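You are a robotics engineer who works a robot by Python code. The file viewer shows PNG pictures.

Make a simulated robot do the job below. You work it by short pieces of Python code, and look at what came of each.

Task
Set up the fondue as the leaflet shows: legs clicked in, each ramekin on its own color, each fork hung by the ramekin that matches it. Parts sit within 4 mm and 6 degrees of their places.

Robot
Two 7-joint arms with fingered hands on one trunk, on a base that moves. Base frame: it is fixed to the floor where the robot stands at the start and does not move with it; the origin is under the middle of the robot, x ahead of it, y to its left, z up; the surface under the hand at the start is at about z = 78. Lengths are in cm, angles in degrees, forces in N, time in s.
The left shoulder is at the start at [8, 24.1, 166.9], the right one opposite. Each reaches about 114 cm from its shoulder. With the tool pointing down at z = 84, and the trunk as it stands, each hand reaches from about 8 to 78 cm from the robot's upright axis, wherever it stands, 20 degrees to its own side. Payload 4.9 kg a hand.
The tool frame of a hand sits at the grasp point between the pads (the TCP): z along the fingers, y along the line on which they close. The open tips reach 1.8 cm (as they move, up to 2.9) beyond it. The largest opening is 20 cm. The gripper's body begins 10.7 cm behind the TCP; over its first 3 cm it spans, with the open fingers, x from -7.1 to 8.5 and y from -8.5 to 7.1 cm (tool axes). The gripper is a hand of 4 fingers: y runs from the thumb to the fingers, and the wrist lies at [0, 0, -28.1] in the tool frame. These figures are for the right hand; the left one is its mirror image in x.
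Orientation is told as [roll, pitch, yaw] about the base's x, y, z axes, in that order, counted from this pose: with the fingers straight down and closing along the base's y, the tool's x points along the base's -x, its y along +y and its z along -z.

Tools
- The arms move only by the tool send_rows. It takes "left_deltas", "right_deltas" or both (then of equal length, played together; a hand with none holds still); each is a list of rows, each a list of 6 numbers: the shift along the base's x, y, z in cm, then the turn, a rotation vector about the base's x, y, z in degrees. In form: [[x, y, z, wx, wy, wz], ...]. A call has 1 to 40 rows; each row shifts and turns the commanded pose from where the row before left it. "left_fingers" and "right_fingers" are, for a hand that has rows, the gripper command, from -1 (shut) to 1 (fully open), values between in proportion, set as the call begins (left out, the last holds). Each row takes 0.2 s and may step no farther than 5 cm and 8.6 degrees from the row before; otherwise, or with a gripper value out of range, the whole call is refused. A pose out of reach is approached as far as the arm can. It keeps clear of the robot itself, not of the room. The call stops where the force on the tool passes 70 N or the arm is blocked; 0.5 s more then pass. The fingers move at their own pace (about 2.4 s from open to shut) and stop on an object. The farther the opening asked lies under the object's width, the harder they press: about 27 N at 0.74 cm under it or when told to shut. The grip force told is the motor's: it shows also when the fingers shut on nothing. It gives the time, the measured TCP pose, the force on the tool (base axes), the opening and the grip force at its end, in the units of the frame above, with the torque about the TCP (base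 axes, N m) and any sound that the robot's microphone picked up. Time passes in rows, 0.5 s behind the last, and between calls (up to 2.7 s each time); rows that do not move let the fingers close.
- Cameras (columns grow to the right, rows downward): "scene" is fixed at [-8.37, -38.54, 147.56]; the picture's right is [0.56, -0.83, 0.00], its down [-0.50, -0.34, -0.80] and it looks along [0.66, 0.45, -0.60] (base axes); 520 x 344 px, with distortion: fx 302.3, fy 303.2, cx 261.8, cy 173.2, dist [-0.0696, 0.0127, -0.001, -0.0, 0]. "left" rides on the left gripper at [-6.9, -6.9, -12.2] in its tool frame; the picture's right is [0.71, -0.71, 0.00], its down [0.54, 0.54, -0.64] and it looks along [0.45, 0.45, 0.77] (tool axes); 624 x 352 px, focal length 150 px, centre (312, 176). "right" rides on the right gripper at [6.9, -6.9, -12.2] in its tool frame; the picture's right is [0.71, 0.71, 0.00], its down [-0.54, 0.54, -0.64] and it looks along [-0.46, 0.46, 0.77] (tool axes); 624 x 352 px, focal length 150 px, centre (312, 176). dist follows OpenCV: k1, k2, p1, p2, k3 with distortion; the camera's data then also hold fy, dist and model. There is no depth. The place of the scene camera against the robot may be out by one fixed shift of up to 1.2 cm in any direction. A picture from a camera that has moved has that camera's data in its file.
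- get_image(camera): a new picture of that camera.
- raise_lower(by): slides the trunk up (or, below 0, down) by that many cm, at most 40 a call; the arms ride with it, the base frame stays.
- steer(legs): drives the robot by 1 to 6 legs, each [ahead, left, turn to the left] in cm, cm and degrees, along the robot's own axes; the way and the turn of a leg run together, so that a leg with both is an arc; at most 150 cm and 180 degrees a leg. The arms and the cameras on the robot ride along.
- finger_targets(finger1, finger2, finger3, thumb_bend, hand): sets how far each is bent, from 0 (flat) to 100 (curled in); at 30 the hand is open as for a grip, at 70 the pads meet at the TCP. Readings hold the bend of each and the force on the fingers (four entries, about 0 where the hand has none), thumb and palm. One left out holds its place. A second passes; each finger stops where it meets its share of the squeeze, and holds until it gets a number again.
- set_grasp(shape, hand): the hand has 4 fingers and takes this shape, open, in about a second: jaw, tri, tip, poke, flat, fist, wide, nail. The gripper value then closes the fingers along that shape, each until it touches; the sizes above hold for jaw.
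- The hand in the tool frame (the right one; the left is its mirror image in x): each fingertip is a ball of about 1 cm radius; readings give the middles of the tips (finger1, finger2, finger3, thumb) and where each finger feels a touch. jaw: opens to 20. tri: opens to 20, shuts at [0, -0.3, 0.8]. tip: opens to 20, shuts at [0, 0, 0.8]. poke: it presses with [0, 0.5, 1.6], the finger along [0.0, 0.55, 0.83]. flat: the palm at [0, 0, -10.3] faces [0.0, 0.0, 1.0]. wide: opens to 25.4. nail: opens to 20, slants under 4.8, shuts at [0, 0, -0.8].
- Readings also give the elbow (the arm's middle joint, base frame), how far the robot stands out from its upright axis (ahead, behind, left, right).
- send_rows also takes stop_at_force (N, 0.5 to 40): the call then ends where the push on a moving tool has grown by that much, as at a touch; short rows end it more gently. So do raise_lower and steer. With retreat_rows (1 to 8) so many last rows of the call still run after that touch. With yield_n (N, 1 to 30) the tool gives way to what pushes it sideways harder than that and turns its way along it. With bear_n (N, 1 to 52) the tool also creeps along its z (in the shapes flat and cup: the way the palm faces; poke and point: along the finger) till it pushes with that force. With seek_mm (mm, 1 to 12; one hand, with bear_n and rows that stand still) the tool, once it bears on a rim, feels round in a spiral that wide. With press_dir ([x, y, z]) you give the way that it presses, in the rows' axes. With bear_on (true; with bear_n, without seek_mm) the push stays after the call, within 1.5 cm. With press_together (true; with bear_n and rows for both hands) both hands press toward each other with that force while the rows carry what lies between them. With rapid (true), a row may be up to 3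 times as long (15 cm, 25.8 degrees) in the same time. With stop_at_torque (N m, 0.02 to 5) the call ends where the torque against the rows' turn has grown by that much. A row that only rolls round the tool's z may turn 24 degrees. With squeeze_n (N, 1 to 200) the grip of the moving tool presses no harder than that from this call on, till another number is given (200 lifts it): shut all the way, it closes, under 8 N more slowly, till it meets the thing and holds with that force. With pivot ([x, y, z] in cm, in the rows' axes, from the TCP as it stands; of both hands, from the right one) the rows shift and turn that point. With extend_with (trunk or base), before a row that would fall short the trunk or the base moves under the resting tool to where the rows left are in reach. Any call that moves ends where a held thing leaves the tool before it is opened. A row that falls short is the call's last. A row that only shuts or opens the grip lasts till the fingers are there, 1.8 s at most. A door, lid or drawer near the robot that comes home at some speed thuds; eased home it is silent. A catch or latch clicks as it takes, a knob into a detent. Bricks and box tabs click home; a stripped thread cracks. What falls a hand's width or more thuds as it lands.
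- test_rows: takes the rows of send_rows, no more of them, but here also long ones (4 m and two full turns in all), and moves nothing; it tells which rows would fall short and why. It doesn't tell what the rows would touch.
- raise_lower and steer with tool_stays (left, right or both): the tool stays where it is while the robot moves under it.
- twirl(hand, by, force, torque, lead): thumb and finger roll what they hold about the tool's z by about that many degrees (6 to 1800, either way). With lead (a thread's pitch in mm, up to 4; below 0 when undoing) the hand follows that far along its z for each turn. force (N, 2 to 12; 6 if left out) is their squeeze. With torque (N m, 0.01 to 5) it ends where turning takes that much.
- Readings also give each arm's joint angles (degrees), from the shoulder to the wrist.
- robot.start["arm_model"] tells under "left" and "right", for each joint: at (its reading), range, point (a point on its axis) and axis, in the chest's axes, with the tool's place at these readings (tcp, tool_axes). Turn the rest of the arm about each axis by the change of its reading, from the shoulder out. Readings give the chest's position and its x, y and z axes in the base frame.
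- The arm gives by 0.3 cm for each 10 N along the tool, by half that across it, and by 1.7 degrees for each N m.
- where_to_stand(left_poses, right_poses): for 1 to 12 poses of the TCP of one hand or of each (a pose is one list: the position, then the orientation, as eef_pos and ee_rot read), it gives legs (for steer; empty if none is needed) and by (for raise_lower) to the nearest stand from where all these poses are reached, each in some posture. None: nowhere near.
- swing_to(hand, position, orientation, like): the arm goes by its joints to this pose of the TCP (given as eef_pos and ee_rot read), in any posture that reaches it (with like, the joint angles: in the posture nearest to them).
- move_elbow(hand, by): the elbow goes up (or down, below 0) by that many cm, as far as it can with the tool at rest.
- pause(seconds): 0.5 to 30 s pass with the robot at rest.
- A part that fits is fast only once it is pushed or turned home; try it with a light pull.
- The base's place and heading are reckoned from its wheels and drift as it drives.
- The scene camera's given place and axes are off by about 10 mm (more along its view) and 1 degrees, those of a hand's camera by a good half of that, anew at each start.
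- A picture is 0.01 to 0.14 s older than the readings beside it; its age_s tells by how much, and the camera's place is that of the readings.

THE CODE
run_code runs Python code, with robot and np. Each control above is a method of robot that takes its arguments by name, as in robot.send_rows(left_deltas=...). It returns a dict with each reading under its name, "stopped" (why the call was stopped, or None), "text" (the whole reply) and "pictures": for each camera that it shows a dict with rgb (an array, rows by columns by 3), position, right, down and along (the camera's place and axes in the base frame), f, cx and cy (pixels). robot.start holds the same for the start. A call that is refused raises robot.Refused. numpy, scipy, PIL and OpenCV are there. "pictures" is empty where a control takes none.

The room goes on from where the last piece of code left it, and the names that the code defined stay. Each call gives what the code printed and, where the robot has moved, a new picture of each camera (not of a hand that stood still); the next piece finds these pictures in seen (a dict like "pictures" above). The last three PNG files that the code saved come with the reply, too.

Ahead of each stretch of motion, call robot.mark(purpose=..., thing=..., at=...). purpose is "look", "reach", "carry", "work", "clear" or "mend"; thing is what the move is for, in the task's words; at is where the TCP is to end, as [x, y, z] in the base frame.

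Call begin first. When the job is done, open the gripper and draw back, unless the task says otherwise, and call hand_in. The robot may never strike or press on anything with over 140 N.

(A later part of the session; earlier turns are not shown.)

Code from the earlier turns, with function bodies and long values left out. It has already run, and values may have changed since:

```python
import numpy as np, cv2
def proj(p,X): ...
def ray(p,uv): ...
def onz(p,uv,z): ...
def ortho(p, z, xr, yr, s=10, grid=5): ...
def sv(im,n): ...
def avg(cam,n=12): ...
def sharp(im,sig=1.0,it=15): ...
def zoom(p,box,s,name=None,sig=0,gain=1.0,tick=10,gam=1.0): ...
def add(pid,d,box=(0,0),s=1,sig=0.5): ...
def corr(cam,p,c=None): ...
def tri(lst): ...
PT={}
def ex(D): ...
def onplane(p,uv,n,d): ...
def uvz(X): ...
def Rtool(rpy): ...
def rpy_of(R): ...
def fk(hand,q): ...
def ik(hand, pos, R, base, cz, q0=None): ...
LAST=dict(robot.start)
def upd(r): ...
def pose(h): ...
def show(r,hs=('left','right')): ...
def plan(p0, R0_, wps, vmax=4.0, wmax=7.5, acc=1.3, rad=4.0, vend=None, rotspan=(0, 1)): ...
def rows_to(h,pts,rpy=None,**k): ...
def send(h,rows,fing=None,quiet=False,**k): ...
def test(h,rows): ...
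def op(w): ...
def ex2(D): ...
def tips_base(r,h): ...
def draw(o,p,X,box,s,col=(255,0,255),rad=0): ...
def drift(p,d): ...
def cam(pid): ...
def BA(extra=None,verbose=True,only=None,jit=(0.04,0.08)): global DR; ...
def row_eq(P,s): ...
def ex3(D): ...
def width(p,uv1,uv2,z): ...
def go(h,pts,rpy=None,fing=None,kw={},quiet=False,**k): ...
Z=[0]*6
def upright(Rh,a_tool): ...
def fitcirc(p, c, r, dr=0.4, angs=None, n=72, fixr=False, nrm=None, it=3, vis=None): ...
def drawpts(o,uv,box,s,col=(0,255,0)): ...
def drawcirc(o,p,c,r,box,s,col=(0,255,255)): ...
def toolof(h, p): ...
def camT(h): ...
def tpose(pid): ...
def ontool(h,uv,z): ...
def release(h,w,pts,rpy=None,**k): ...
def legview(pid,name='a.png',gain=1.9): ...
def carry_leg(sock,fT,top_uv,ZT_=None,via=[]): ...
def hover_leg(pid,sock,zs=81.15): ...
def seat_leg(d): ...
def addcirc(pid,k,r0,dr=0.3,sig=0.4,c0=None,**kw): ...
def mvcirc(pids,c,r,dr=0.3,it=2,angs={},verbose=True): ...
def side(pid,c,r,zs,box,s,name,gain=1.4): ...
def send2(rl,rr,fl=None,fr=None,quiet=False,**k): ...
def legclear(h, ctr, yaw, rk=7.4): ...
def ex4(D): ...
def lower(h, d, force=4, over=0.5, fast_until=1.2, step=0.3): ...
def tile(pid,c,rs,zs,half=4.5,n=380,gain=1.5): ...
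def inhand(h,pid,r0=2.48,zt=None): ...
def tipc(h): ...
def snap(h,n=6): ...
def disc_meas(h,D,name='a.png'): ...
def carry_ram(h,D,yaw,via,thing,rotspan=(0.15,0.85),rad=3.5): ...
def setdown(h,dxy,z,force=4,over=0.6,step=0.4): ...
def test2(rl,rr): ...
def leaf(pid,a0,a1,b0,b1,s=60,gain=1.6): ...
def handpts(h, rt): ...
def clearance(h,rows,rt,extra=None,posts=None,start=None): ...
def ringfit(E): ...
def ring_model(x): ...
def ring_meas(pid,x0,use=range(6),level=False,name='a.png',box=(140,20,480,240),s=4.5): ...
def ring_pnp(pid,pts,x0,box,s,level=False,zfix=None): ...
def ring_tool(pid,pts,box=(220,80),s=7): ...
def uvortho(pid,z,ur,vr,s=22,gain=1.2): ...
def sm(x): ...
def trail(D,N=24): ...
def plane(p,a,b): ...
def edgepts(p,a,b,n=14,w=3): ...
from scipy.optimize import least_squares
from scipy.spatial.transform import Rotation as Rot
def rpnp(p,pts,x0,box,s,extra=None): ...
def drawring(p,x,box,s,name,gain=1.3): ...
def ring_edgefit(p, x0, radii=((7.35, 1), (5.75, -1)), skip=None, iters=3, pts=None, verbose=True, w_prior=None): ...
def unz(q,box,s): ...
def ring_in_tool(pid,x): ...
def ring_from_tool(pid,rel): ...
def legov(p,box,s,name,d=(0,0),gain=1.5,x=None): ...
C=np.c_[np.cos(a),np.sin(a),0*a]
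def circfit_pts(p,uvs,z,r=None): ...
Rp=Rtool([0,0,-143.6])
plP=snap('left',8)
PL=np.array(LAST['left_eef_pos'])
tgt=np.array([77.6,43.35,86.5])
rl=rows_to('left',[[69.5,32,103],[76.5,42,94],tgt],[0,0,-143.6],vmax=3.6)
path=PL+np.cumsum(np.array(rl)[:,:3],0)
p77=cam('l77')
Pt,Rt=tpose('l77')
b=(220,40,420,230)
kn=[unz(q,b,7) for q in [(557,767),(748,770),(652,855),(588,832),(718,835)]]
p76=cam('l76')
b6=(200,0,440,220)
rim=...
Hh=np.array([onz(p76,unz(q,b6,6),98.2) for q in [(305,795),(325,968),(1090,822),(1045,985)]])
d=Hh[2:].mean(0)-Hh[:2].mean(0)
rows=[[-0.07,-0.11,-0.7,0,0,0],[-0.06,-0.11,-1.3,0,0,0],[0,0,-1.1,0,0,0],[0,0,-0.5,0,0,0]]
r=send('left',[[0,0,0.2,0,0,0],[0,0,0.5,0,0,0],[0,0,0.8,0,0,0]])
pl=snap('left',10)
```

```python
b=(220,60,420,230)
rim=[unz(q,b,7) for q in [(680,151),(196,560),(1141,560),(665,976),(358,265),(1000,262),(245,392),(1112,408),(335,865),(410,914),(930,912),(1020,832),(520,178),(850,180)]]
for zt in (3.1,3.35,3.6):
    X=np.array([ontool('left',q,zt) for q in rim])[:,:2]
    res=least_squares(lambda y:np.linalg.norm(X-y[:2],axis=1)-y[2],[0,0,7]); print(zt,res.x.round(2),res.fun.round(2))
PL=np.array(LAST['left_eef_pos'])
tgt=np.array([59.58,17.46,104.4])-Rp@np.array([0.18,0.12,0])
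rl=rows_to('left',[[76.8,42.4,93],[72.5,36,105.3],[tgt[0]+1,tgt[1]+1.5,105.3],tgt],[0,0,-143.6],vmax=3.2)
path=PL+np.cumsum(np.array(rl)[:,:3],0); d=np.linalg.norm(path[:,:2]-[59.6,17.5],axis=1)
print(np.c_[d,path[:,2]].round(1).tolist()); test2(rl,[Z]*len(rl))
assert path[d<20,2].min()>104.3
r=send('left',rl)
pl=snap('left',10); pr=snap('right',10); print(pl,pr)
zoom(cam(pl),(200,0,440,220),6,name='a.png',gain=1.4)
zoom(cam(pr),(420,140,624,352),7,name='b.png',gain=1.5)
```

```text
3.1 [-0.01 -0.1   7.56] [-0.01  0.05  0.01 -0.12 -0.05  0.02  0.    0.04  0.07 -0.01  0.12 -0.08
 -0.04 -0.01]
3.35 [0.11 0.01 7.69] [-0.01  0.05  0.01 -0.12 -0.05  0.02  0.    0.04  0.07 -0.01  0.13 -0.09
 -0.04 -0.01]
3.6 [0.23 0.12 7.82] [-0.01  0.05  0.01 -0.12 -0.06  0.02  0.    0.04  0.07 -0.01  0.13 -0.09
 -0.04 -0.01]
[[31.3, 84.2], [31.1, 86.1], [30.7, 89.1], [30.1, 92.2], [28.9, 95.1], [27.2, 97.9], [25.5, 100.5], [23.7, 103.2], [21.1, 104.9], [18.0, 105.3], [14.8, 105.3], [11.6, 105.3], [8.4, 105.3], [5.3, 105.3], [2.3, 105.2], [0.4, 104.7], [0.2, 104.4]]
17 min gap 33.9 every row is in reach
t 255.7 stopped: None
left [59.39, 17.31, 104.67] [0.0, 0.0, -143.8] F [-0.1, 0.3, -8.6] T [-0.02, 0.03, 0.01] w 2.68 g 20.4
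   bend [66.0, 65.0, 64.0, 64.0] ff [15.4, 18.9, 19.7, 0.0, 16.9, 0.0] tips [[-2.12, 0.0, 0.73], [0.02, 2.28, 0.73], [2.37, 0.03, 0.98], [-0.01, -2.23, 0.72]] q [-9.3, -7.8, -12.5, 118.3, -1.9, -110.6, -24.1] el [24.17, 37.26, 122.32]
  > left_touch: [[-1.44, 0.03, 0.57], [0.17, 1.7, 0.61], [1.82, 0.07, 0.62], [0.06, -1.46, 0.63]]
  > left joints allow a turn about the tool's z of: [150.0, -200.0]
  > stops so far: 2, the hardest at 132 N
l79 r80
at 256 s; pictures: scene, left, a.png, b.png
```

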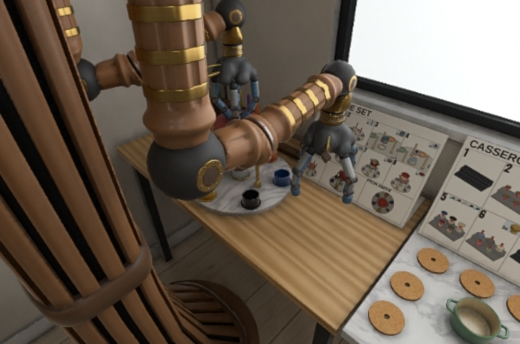

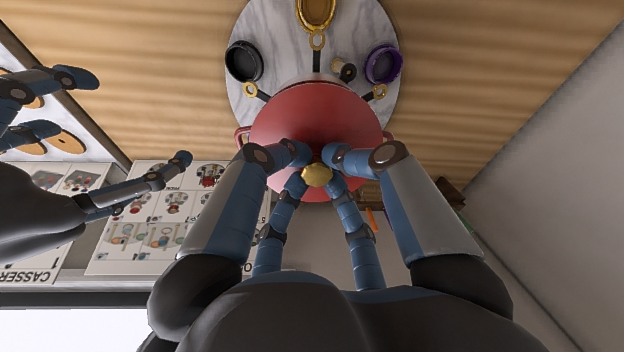

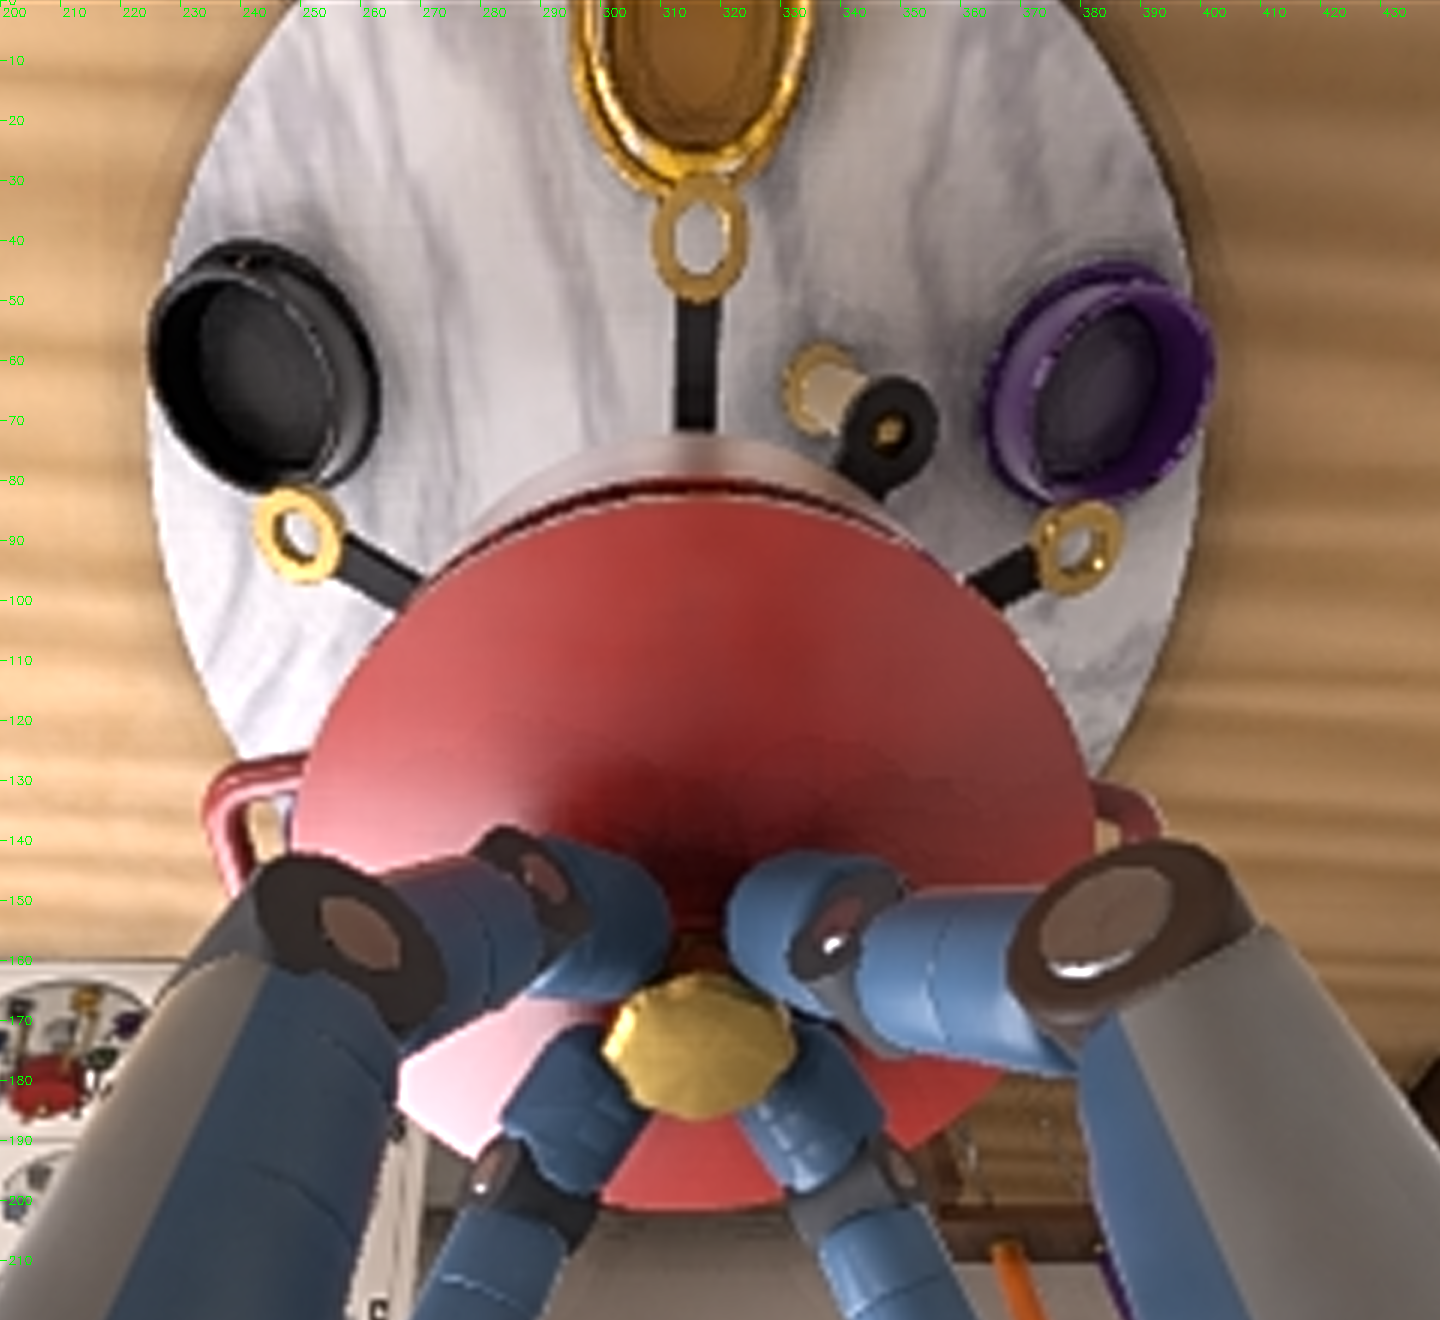

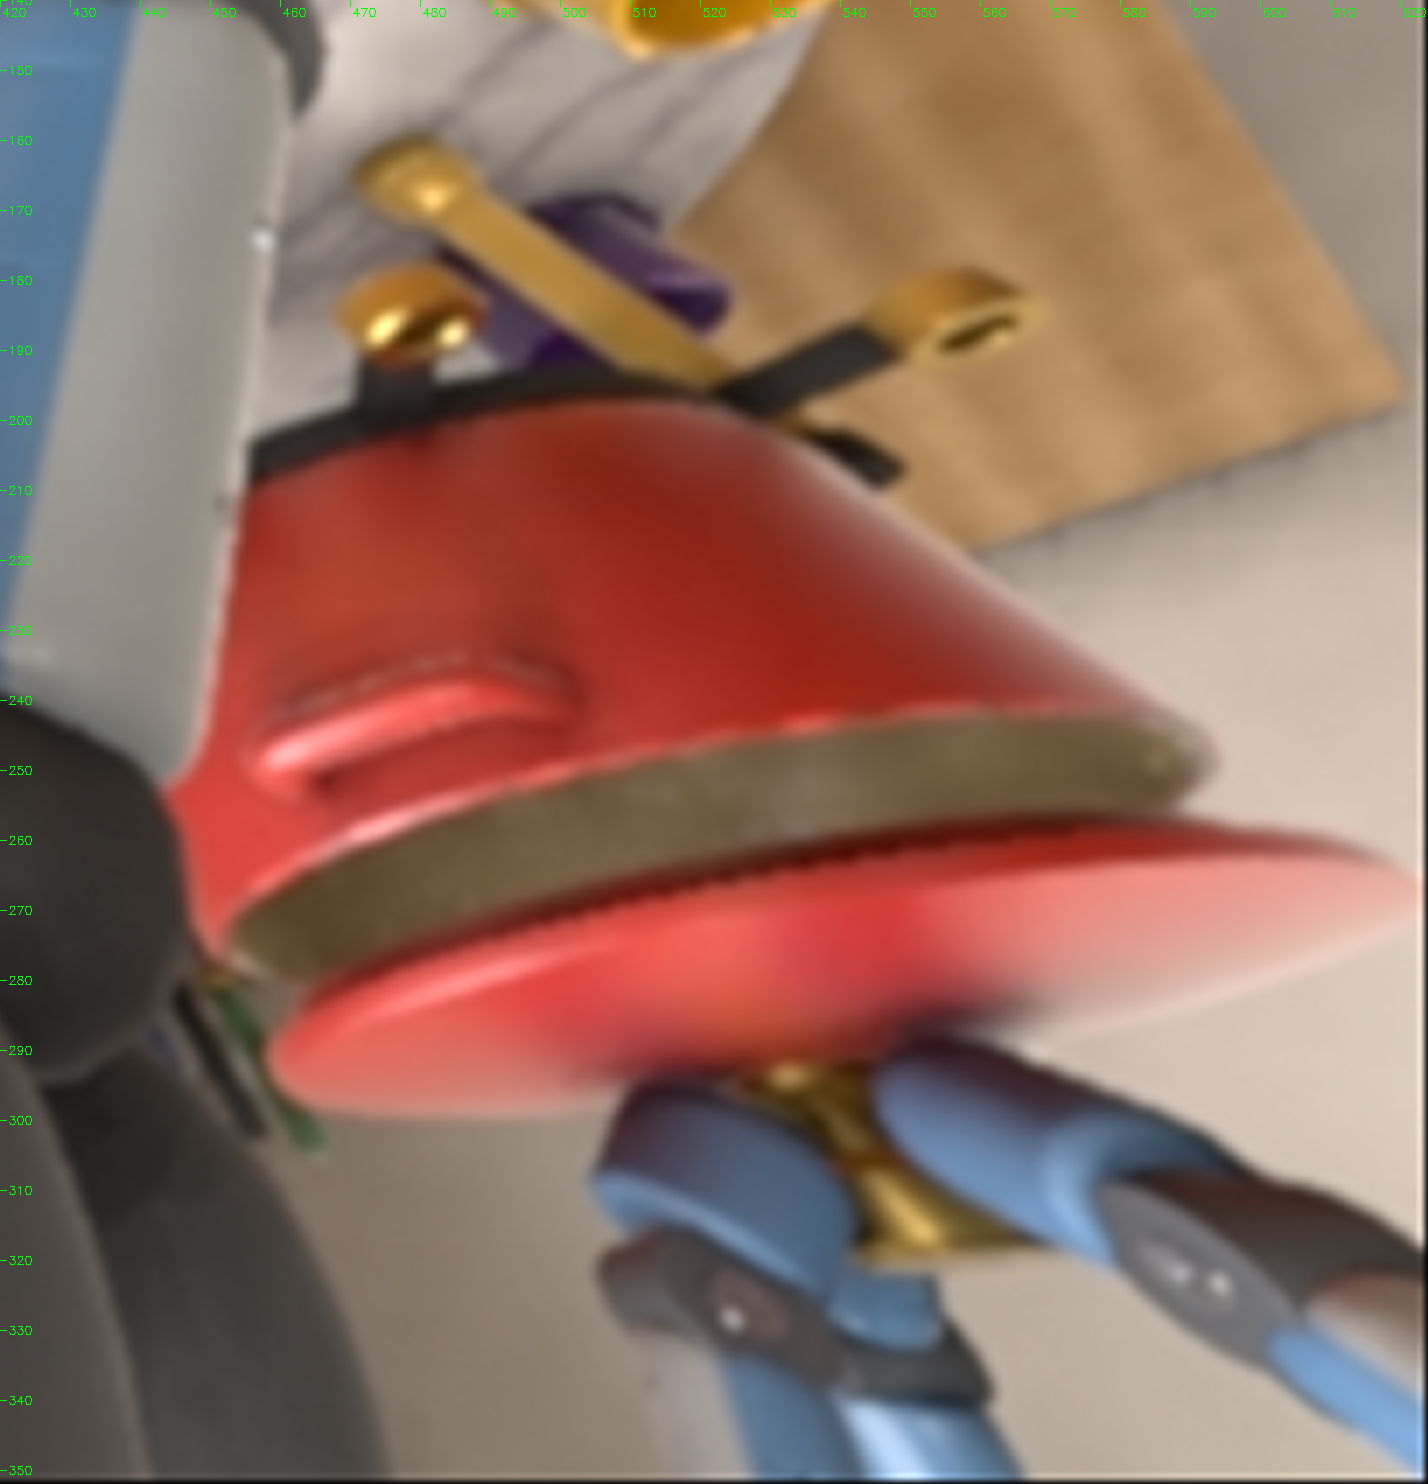

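```python
p79=cam('l79'); b6=(200,0,440,220); Pt,Rt=tpose('l79'); print(Pt)
eye=[unz(q,b6,6) for q in [(699,236),(298,535),(1078,548)]]
for z in (92.1,92.2): print('ring',z,circfit_pts(p79,eye,z)[0])
potr=[unz(q,b6,6) for q in [(695,478),(560,503),(830,503),(470,550),(900,536)]]
print('pot',circfit_pts(p79,potr,98.9,r=7.66))
rim=[unz(q,b6,6) for q in [(700,497),(293,830),(1096,830),(700,1211),(420,597),(960,577),(1047,668),(345,685),(400,1100),(470,1155),(930,1143),(995,1085),(560,520),(850,518)]]
def circ3d(ps,x0,r):
    def f(y):
        nrm=np.array([y[3],y[4],1.]); nrm/=np.linalg.norm(nrm); out=[]
        for p,uvs in ps:
            Cc=np.array(p['position'])
            for q in uvs:
                d=onz(p,q,70. if False else y[2])-Cc; t=((y[:3]-Cc)@nrm)/(d@nrm); out.append(np.linalg.norm(Cc+t*d-y[:3])-r)
        return out
    res=least_squares(f,x0); return res.x,res.fun
y,f=circ3d([(p79,rim)],[59.6,17.5,101,0,0],7.72); print('lid',y.round(3),f.round(2))
p80=cam('r80'); br=(420,140,624,352)
o=zoom(p80,br,7,gain=1.4)
draw(o,p80,np.array([59.6,17.45,98.95])+7.66*C,br,7,col=(0,255,0))
Rl=Rot.align_vectors([[y[3],y[4],1]],[[0,0,1]])[0].as_matrix()
draw(o,p80,y[:3]+7.72*C@Rl.T,br,7,col=(0,0,255)); sv(o,'b.png')
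```

```text
[ 59.42585377  17.33529756 104.63659462]
ring 92.1 [59.52 17.37 10.71]
ring 92.2 [59.48 17.37 10.67]
pot (array([59.68, 17.37,  5.  ]), array([ 0.  , -0.01, -0.01,  0.01,  0.01]))
lid [ 59.662  17.427 101.319  -0.03    0.009] [-0.03  0.03 -0.03 -0.02  0.    0.01  0.03 -0.01 -0.03  0.03  0.07 -0.05
 -0.02  0.02]
at 256 s; pictures: b.png
```

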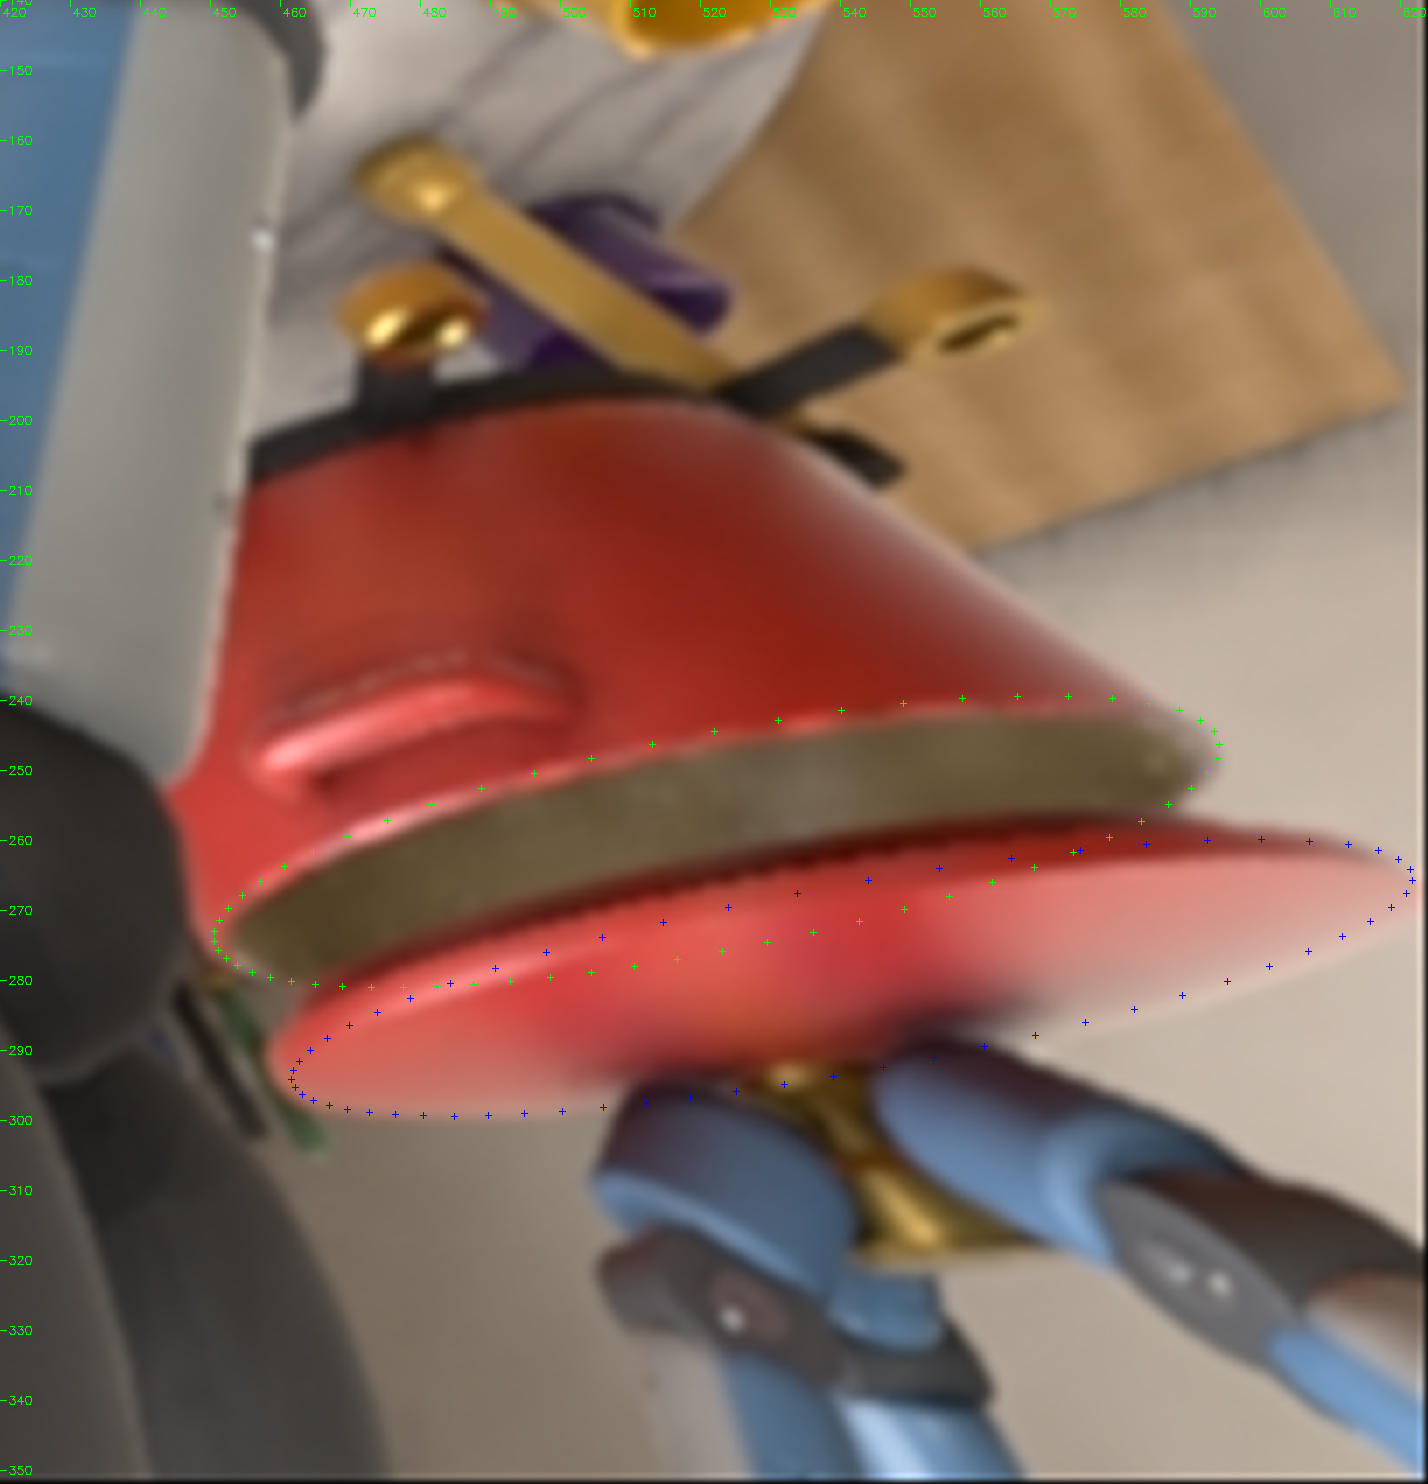

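```python
rows=[[0.02,-0.05,-0.4,0.2,0.6,0],[0,0,-0.5,0.1,0.6,0],[0,0,-0.3,0,0,0]]+[[0,0,-0.22,0,0,0]]*7
r=send('left',rows,stop_at_force=9)
pl=snap('left',10); pr=snap('right',10); print(pl,pr)
zoom(cam(pl),(200,0,440,220),6,name='a.png',gain=1.4)
zoom(cam(pr),(420,140,624,352),7,name='b.png',gain=1.5)
```

```text
t 258.1 stopped: stopped in row 10 (left hand): the force on the tool changed by as much as was asked; the commanded pose now lies on the row's line, as far along as the tool got
left [59.54, 17.26, 102.61] [-1.0, -0.4, -143.6] F [-0.5, -0.3, -7.1] T [0.01, -0.05, -0.03] w 2.68 g 20.2
   bend [66.0, 66.0, 66.0, 65.0] ff [15.7, 16.6, 30.7, 0.1, 13.9, 0.0] tips [[-2.0, -0.05, 0.7], [-0.17, 2.22, 0.65], [2.17, -0.03, 0.72], [-0.03, -2.06, 0.73]] q [-9.3, -7.6, -12.5, 115.1, -1.8, -108.7, -23.9] el [24.39, 37.34, 122.26]
  > left_touch: [[-1.53, 0.14, 0.61], [0.05, 1.56, 0.28], [1.69, 0.09, 0.85], [0.09, -1.47, 0.26]]
  > left joints allow a turn about the tool's z of: [150.0, -200.0]
  > stops so far: 2, the hardest at 132 N
  > stopped in row 10 (left hand): the force on the tool changed by as much as was asked; the commanded pose now lies on the row's line, as far along as the tool got
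l81 r82
at 258 s; pictures: scene, left, a.png, b.png
```

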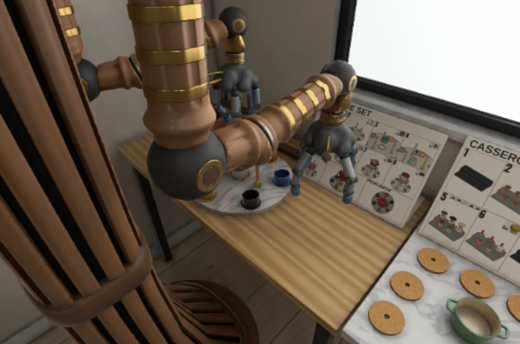

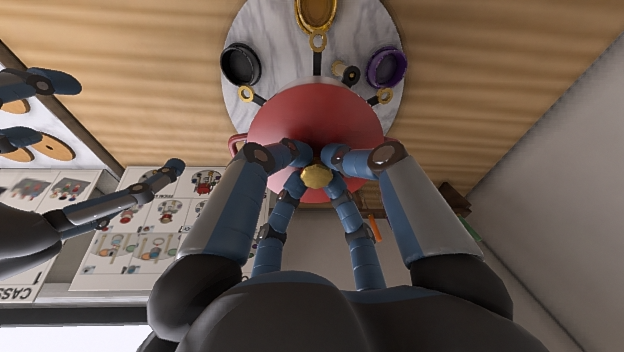

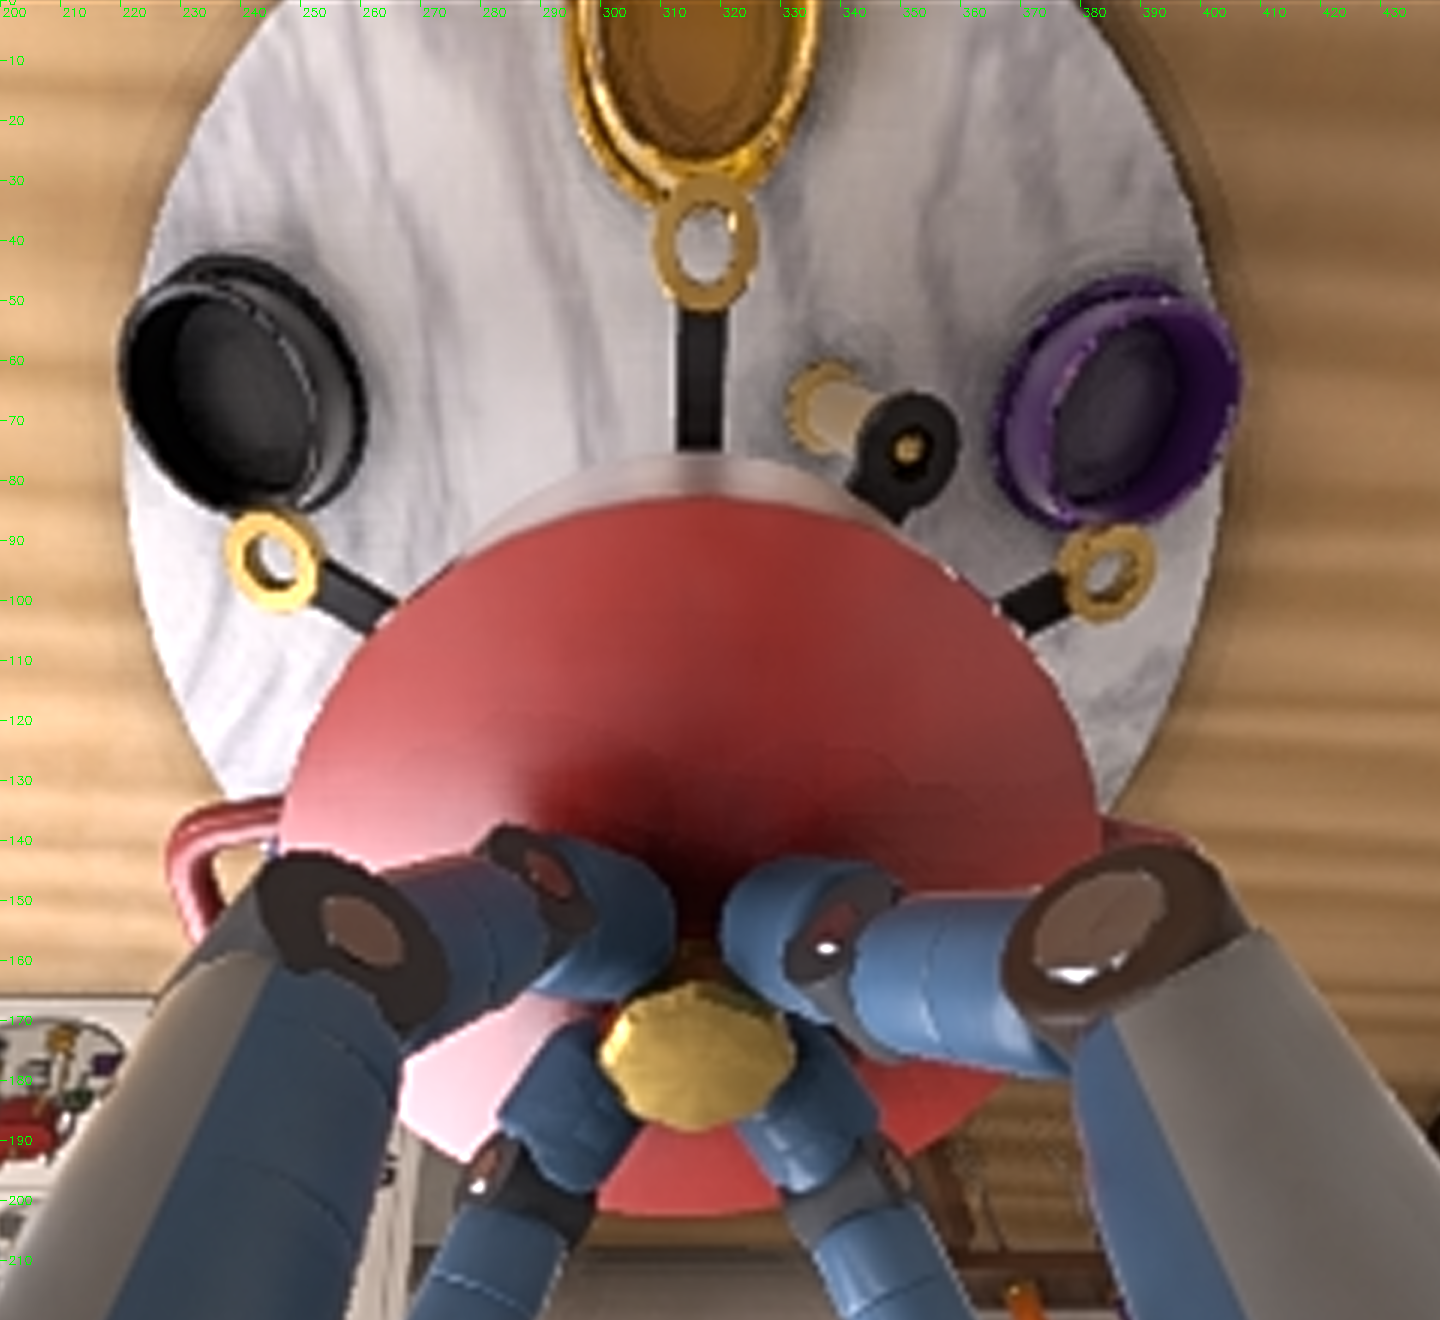

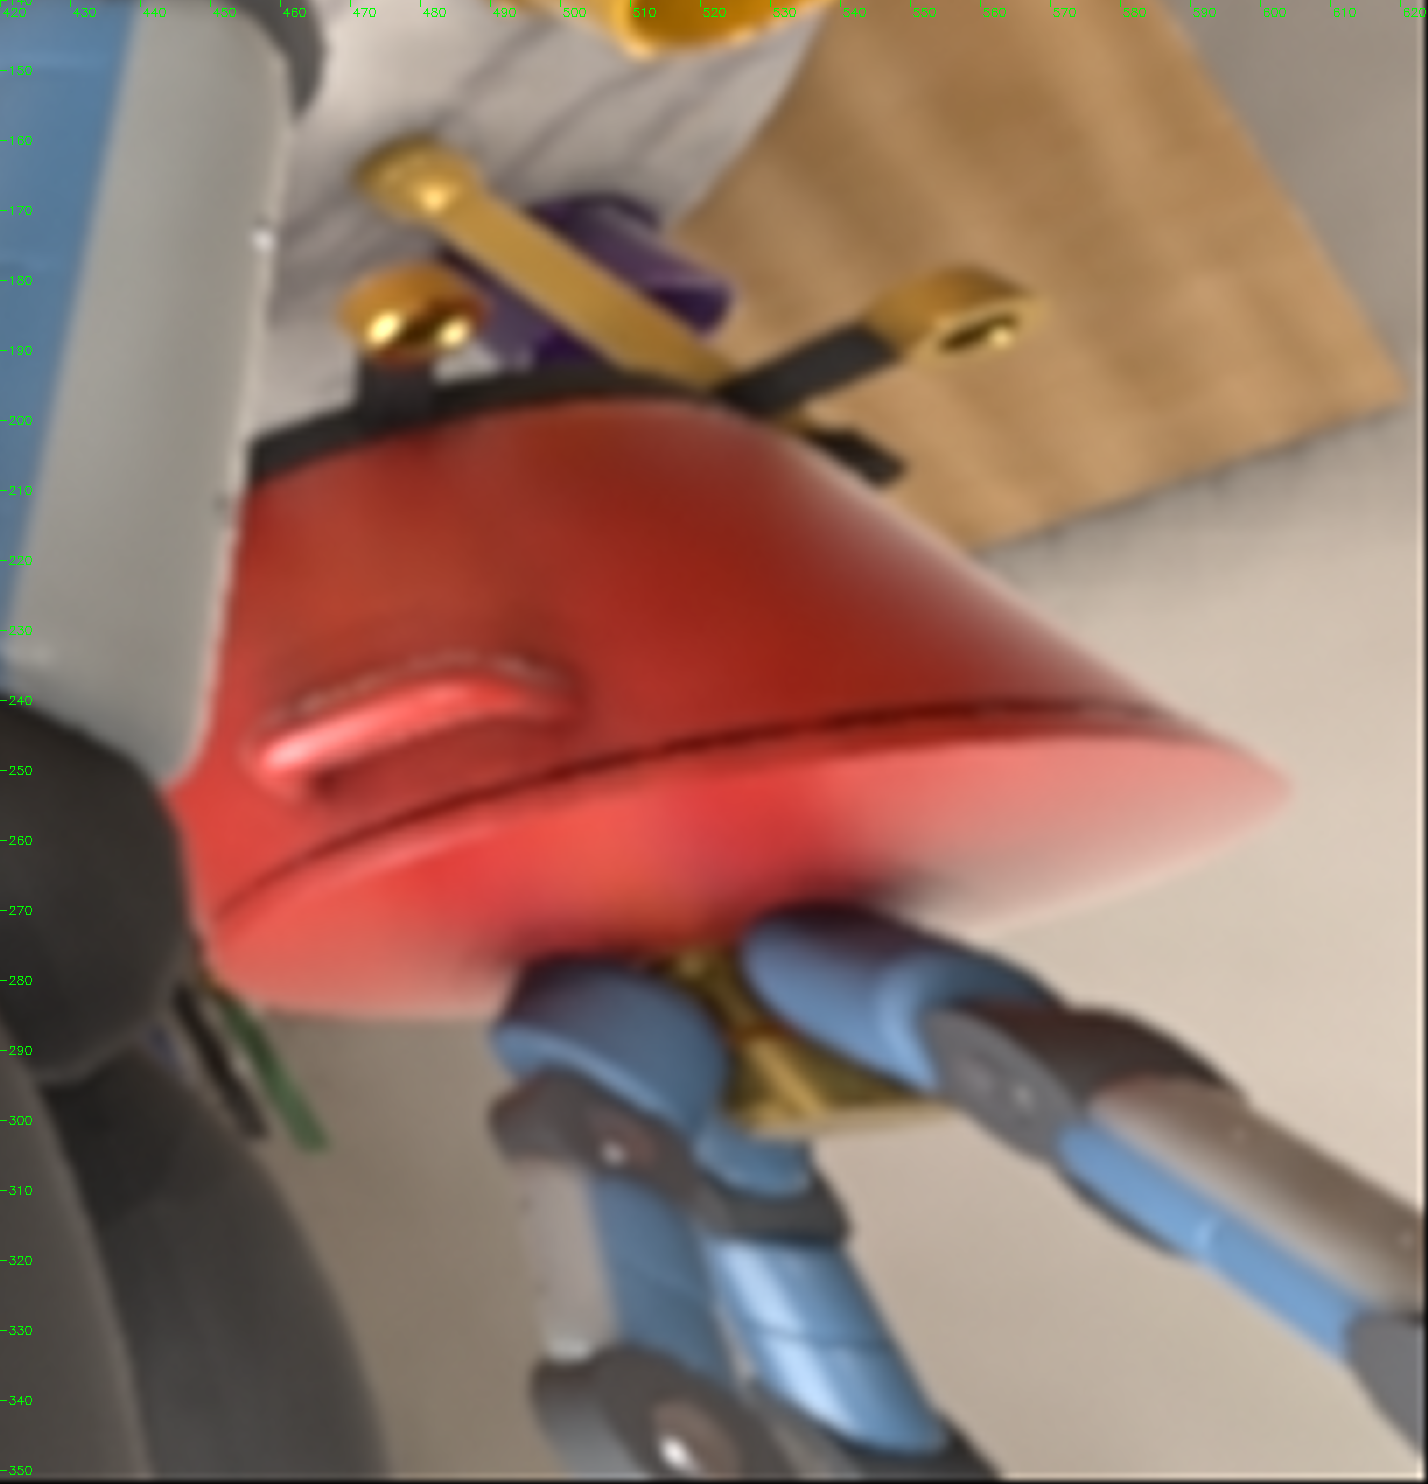

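```python
CR=np.array([59.56,17.45])
TH_E={'o':-9.4,'g':50.6,'p':110.6,'y':170.6,'k':230.6,'b':290.6}
EY={k:np.r_[CR+10.7*np.array([np.cos(np.radians(a)),np.sin(np.radians(a))]),92.15] for k,a in TH_E.items()}
PSI={'o':-233.6,'g':-174.4,'p':-114.4,'y':-144.4,'k':-174.4,'b':-114.4}
def longtest(h,poses,dz=0):
    P,R=pose(h); rows=[]
    for p,yaw in poses:
        p=np.array(p,float)-[0,0,dz]; Rn=Rtool([0,0,yaw])
        rows.append(list(p-P)+list(Rot.from_matrix(Rn@R.T).as_rotvec(degrees=True))); P,R=p,Rn
    t=robot.test_rows(**{h+'_deltas':rows})['text']; return t.split('fingertips')[0].strip()[:400]
for dz in (0,4,6,8):
    print('trunk +',dz)
    for k in 'ykbgo':
        F=np.array(PT['F%sc'%k]); e=EY[k]
        print(' ',k,longtest('left',[([F[0],F[1],106],-143.6),([F[0],F[1],96],-143.6),([F[0],F[1],107],-143.6),([e[0],e[1],110.5],PSI[k]),([e[0],e[1],99.3],PSI[k])],dz))
```

```text
trunk + 0
  y every row is in reach
left
  k every row is in reach
left
  b every row is in reach
left
  g every row is in reach
left
  o every row is in reach
left
trunk + 4
  y every row is in reach
left
  k every row is in reach
left
  b every row is in reach
left
  g every row is in reach
left
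  o every row is in reach
left
trunk + 6
  y every row is in reach
left
  k every row is in reach
left
  b every row is in reach
left
  g every row is in reach
left
  o every row is in reach
left
trunk + 8
  y every row is in reach
left
  k every row is in reach
left
  b every row is in reach
left
  g every row is in reach
left
  o every row is in reach
left
at 258 s; pictures: scene
```

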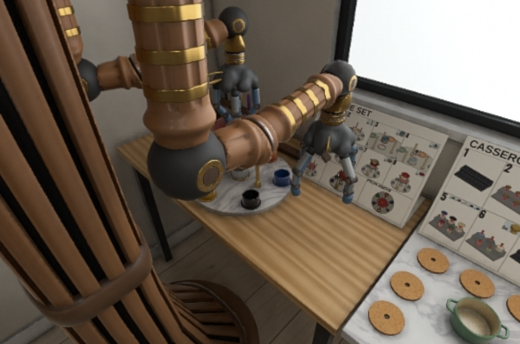

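```python
robot.mark(purpose='clear',thing='lid',at=[59.5,17.3,107.5])
r=send('left',[[0,0,-0.1,0,0,0],Z,Z],fing=op(5.0),quiet=True)
r=robot.raise_lower(by=5,tool_stays='right'); upd(r); show(r)
plL=snap('left',8); prL=snap('right',8); print(plL,prL)
F=np.array(PT['Fyc']); tgt=np.array([F[0]-0.1,F[1]+0.05,99.6])
rl=rows_to('left',[[80,33,105],tgt],[0,0,-143.6],vmax=4)
robot.mark(purpose='reach',thing='yellow fork',at=[float(tgt[0]),float(tgt[1]),96.2])
r=send('left',rl,fing=op(4.0))
pl=snap('left',10); print(pl)
zoom(cam(plL),(200,0,440,220),6,name='a.png',gain=1.4)
zoom(cam(pl),(220,80,420,220),8,name='b.png',gain=2.0)
```

```text
t 261.4 stopped: None
left [59.42, 17.33, 107.45] [-1.1, -0.4, -143.7] F [-0.3, 0.0, 0.4] T [0.0, 0.02, 0.01] w 5.1 g 0.0
   bend [60.0, 60.0, 60.0, 60.0] ff [0.0, 0.0, 0.0, 0.0, 0.1, 0.0] tips [[-3.42, -0.04, 0.79], [-0.06, 3.48, 0.87], [3.57, -0.04, 0.8], [-0.04, -3.48, 0.89]] q [-9.6, -7.5, -12.3, 115.0, -1.7, -108.7, -23.9] el [24.59, 37.37, 127.12]
right [56.92, -15.01, 94.5] [0.0, -0.4, -25.0] F [0.7, -0.1, 1.0] T [-0.02, -0.03, -0.01] w 16.42 g 0.1
   bend [37.0, 37.0, 37.0, 37.0] ff [0.0, 0.1, 0.0, 0.1, 0.0, 0.1] tips [[9.19, -0.03, 0.75], [-0.05, 9.17, 0.74], [-9.18, 0.02, 0.8], [0.03, -9.19, 0.77]] q [-5.4, -10.1, 3.4, 99.7, 0.5, -89.3, -71.6] el [15.4, -10.03, 126.97]
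  > stops so far: 2, the hardest at 132 N
l83 r84
t 265.0 stopped: None
left [88.83, 39.35, 99.53] [0.2, -0.4, -143.3] F [0.3, -0.5, -0.9] T [-0.04, -0.01, 0.03] w 3.92 g 0.1
   bend [62.0, 62.0, 62.0, 62.0] ff [0.0, 0.0, 0.0, 0.0, 0.0, 0.1] tips [[-2.87, 0.0, 0.8], [0.0, 2.86, 0.82], [2.9, -0.02, 0.86], [0.0, -2.99, 0.82]] q [8.5, 22.3, 2.8, 67.6, -0.6, -89.8, -55.9] el [47.49, 37.93, 132.03]
  > left joints allow a turn about the tool's z of: [120.0, -240.0]
  > stops so far: 2, the hardest at 132 N
l85
at 265 s; pictures: scene, left, a.png, b.png
```

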